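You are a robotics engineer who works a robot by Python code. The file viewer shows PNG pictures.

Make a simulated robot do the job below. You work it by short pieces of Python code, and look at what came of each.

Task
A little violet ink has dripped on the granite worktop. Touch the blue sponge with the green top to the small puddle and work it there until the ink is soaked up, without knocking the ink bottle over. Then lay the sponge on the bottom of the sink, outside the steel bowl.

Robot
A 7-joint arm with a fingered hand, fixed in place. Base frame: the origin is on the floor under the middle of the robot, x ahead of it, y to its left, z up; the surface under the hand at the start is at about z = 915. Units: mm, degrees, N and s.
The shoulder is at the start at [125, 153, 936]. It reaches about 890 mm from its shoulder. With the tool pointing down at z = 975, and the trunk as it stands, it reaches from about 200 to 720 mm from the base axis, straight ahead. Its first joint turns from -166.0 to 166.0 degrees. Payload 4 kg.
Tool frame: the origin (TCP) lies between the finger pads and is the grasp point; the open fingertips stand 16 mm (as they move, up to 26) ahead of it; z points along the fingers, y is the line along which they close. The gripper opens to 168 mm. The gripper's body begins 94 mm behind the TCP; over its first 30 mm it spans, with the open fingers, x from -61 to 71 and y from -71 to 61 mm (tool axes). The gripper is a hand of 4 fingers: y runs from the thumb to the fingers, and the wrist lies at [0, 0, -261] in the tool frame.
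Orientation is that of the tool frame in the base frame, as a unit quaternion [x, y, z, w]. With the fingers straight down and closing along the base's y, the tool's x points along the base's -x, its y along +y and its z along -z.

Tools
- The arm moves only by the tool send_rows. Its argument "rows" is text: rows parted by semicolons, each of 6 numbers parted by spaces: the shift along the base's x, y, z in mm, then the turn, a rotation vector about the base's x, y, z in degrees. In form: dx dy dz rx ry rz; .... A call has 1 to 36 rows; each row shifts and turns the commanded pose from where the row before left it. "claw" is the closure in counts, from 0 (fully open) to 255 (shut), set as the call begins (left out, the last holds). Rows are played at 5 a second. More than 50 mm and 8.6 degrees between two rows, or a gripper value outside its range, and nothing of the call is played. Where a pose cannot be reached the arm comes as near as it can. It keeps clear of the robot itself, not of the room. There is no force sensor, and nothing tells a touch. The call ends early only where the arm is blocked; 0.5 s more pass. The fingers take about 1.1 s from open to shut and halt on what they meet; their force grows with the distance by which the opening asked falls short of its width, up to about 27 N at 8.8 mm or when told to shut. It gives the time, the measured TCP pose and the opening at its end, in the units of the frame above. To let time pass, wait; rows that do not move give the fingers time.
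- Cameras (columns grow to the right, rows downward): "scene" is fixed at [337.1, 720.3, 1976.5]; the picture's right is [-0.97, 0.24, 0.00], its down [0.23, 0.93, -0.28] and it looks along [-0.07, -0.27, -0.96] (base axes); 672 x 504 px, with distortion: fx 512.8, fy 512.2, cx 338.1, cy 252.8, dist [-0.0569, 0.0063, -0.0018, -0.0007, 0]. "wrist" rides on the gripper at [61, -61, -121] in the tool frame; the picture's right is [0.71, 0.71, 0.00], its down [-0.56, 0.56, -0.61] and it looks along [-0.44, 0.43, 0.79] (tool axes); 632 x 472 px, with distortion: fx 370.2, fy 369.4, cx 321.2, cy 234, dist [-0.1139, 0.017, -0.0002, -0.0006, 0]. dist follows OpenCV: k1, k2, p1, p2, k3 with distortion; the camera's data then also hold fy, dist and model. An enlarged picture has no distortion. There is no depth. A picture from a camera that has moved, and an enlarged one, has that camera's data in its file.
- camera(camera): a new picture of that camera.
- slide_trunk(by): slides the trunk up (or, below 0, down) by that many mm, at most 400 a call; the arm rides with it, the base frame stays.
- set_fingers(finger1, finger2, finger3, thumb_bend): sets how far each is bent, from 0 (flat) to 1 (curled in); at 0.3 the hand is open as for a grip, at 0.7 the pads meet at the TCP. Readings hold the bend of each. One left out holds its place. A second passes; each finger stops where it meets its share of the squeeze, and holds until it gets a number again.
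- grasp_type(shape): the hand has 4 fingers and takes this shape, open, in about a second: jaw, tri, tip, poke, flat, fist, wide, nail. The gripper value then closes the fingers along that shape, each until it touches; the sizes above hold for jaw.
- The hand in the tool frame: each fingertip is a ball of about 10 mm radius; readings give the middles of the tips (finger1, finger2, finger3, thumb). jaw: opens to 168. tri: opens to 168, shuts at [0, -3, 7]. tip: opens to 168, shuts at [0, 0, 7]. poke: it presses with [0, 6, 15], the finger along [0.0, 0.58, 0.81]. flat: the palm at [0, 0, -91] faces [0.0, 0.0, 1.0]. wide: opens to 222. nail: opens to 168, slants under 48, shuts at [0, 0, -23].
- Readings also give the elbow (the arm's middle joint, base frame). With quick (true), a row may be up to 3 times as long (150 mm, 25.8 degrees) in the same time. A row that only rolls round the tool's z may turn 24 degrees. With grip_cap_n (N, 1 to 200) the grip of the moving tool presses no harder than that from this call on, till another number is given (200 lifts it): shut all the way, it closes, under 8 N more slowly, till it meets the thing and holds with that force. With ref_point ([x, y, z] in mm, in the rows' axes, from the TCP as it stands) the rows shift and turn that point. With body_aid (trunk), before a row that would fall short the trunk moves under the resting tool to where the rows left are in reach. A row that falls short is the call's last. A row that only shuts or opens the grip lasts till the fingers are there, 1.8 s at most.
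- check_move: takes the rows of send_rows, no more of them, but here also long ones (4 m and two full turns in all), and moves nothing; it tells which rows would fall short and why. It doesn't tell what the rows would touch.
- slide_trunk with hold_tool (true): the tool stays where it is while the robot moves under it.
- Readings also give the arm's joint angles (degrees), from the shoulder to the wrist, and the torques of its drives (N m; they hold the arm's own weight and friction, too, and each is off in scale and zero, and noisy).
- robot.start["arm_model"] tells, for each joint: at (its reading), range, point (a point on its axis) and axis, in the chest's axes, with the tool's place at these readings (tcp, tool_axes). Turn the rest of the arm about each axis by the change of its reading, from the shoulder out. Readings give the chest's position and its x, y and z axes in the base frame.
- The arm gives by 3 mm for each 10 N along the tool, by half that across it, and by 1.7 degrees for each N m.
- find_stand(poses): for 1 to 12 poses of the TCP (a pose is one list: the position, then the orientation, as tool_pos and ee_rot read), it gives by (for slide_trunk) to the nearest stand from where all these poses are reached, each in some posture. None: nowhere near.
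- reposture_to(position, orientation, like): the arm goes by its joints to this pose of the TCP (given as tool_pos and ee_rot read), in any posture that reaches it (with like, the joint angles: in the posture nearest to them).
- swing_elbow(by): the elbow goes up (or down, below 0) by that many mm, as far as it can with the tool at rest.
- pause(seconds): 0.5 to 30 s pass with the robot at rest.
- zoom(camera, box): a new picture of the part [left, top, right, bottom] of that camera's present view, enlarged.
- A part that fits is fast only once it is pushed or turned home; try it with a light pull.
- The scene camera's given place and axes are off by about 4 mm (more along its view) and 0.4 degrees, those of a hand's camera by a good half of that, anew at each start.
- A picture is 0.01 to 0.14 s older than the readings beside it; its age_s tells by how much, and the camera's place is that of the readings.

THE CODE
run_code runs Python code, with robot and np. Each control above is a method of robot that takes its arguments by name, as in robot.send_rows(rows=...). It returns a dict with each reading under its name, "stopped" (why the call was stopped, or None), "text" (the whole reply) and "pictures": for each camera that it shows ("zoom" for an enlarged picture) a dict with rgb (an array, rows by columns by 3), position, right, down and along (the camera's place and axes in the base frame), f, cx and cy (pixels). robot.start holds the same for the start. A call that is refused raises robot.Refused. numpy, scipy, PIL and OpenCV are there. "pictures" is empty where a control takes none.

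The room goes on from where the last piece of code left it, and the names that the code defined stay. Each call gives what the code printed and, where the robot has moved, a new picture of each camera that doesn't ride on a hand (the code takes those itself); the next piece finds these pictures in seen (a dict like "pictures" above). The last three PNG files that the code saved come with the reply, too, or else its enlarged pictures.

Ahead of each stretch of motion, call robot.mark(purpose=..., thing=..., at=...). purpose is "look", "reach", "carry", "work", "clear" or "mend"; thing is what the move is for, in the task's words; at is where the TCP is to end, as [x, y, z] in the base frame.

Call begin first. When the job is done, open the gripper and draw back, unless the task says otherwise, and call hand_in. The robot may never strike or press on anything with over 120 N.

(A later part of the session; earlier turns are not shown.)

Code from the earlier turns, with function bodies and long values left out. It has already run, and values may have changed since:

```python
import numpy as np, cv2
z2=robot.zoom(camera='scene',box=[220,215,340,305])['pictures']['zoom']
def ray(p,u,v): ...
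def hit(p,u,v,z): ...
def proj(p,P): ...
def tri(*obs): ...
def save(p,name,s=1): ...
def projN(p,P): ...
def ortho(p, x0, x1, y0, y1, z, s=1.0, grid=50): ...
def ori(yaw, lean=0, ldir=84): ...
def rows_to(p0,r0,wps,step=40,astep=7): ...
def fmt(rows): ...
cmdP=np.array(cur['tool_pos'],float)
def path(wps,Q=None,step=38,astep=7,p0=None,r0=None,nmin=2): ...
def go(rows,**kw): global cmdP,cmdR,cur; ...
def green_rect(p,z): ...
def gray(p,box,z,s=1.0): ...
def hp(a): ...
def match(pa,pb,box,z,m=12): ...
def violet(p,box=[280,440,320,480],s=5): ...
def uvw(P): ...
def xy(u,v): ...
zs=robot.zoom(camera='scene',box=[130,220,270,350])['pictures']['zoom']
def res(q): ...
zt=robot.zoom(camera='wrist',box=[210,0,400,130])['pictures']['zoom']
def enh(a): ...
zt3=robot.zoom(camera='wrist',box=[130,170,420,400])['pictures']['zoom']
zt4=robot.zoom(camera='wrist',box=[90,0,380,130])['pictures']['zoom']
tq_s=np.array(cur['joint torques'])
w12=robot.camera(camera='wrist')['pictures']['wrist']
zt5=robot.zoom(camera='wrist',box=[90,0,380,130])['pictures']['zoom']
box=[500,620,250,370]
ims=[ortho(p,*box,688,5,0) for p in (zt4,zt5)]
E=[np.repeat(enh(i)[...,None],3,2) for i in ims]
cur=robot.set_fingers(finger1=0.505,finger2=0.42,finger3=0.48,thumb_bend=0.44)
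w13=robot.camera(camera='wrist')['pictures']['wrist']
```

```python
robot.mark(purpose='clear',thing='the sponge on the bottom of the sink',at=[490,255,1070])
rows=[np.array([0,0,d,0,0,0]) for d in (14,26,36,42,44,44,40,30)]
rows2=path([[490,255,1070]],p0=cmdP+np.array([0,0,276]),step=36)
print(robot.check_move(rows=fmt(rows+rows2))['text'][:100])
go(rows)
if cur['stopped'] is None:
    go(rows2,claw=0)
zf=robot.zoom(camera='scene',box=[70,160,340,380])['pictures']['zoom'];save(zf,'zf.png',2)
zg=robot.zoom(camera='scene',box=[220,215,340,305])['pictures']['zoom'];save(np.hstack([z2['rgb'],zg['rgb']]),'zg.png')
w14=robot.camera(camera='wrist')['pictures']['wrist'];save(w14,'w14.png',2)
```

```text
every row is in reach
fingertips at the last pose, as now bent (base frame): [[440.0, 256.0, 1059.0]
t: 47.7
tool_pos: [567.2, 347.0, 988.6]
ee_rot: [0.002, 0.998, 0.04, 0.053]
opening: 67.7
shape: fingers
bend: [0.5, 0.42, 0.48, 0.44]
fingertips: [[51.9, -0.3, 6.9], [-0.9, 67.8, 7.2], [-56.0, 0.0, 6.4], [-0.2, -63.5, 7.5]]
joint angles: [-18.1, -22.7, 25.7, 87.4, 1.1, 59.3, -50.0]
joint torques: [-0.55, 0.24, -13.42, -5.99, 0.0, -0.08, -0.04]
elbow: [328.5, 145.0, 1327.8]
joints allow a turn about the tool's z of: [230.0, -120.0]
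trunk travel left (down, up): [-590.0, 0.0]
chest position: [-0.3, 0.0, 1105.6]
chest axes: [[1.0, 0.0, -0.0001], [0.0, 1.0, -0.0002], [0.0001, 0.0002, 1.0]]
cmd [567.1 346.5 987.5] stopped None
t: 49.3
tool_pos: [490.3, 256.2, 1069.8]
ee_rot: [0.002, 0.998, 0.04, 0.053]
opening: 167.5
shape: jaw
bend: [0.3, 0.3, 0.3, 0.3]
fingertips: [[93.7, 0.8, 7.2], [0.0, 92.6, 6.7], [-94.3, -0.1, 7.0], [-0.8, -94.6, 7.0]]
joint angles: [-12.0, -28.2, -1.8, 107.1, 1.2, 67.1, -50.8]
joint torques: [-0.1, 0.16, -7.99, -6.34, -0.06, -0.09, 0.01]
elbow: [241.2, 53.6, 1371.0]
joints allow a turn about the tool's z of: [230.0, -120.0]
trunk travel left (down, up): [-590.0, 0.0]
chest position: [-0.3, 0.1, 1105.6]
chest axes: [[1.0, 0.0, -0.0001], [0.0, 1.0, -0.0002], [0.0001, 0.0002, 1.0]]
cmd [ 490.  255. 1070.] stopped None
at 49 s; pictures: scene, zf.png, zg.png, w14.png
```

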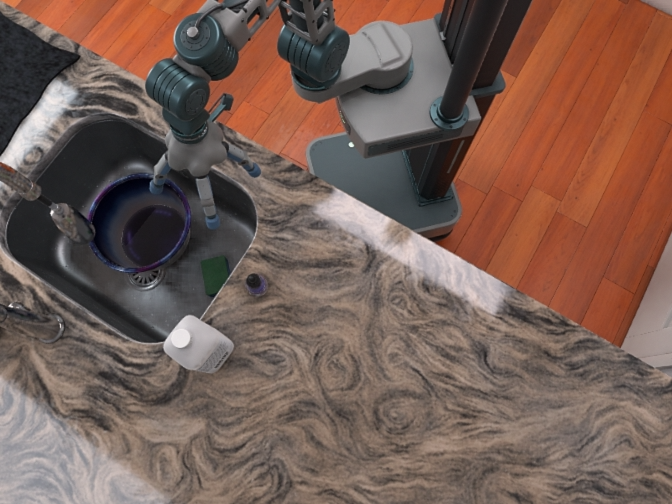

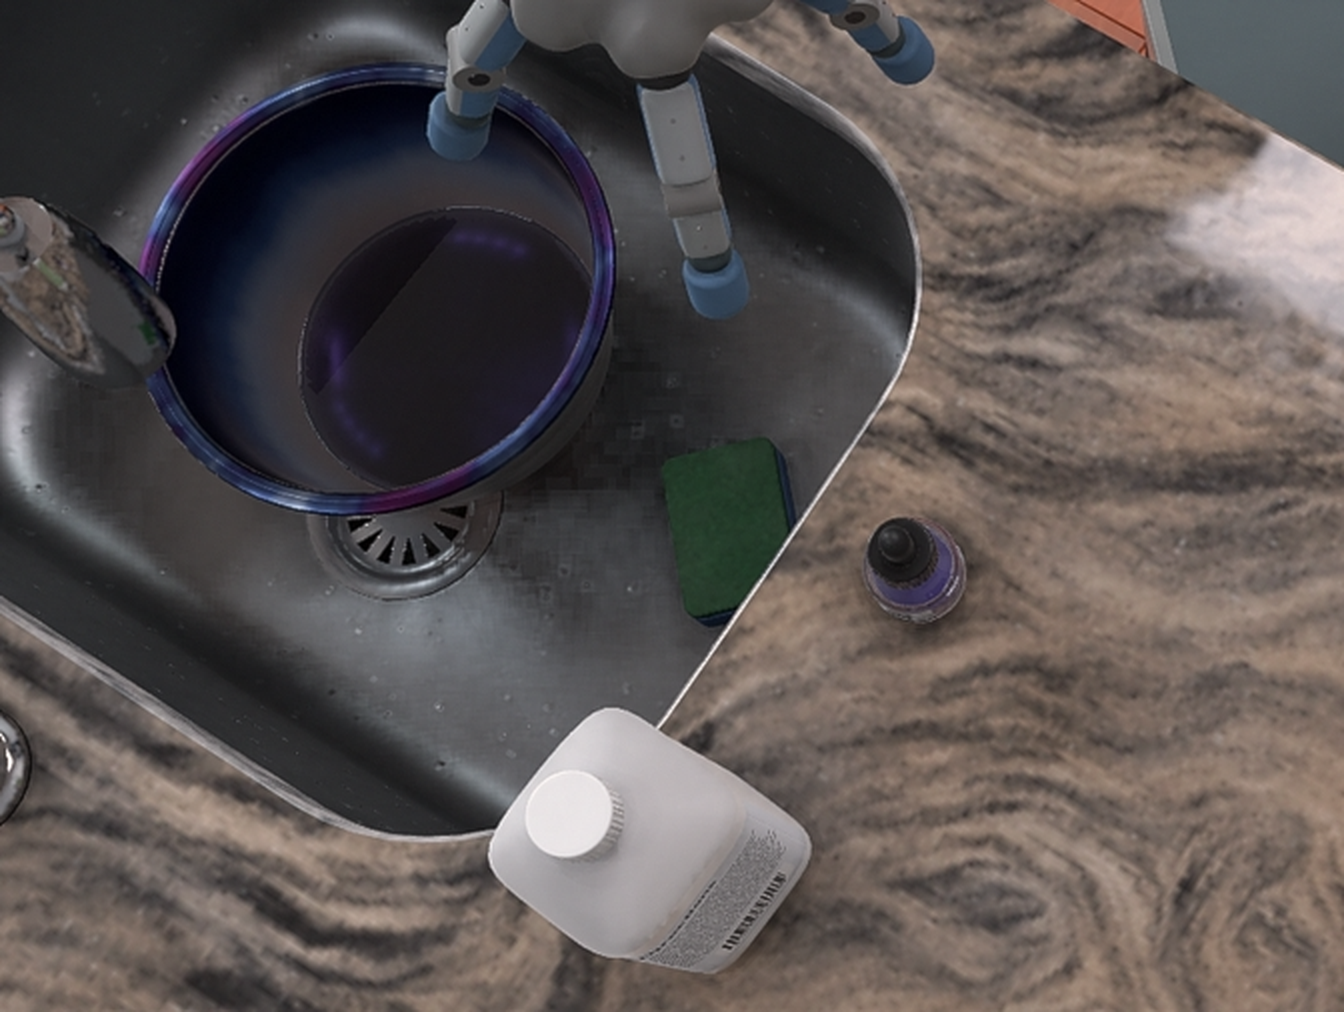

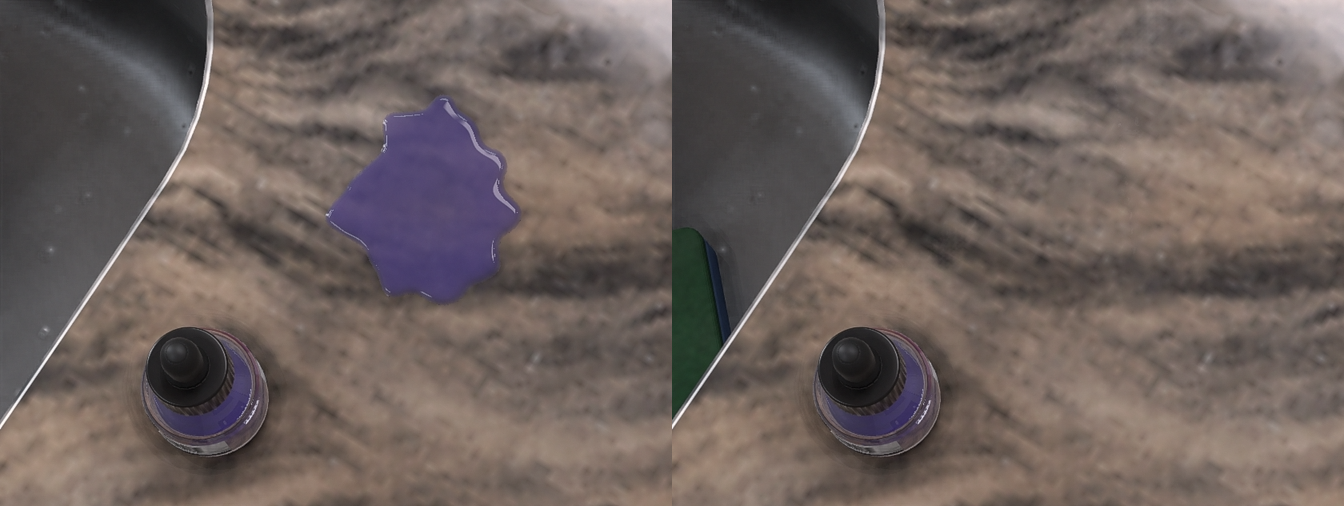

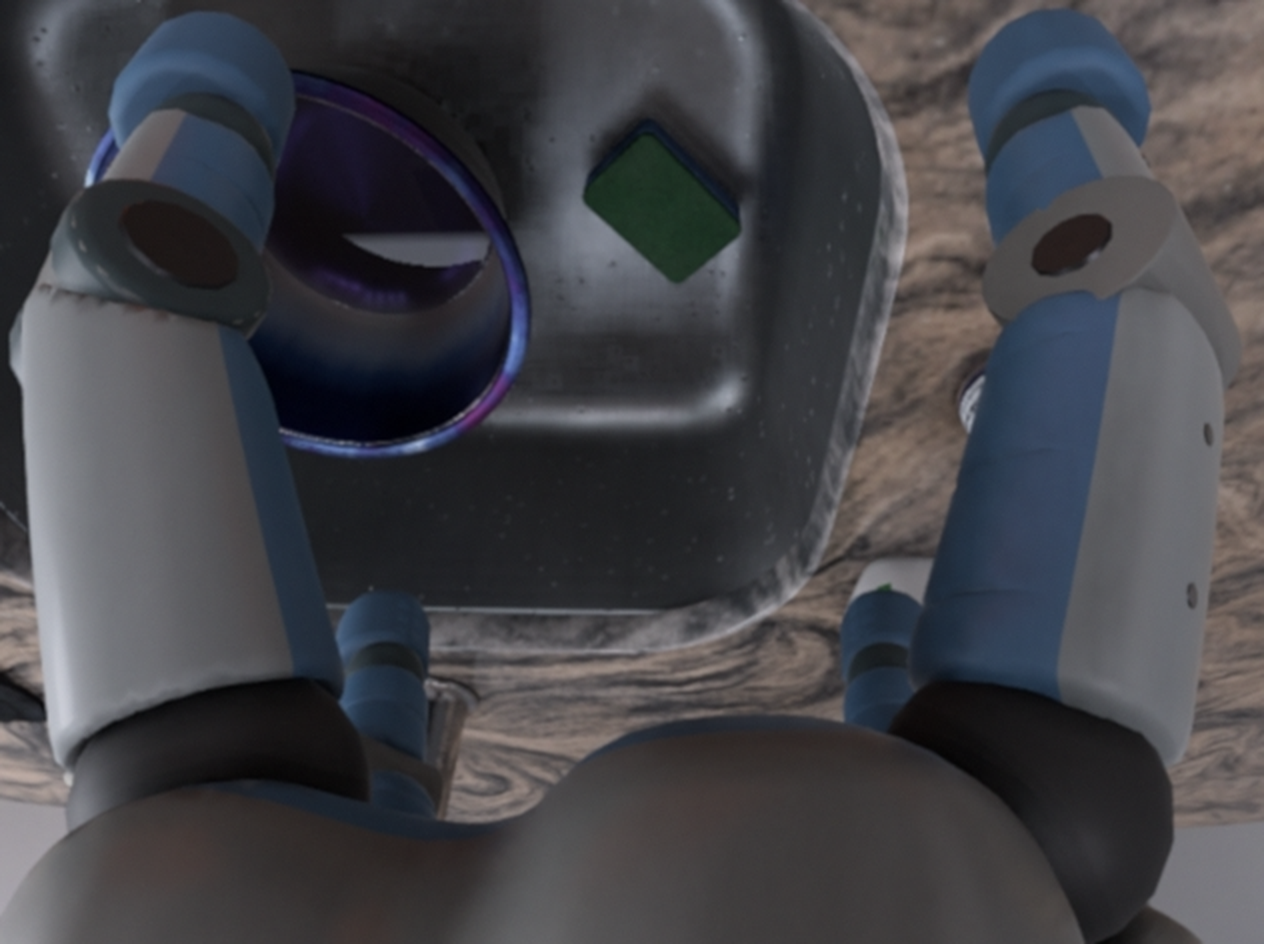

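Request:
hand_in()

```text
Handed in.
```

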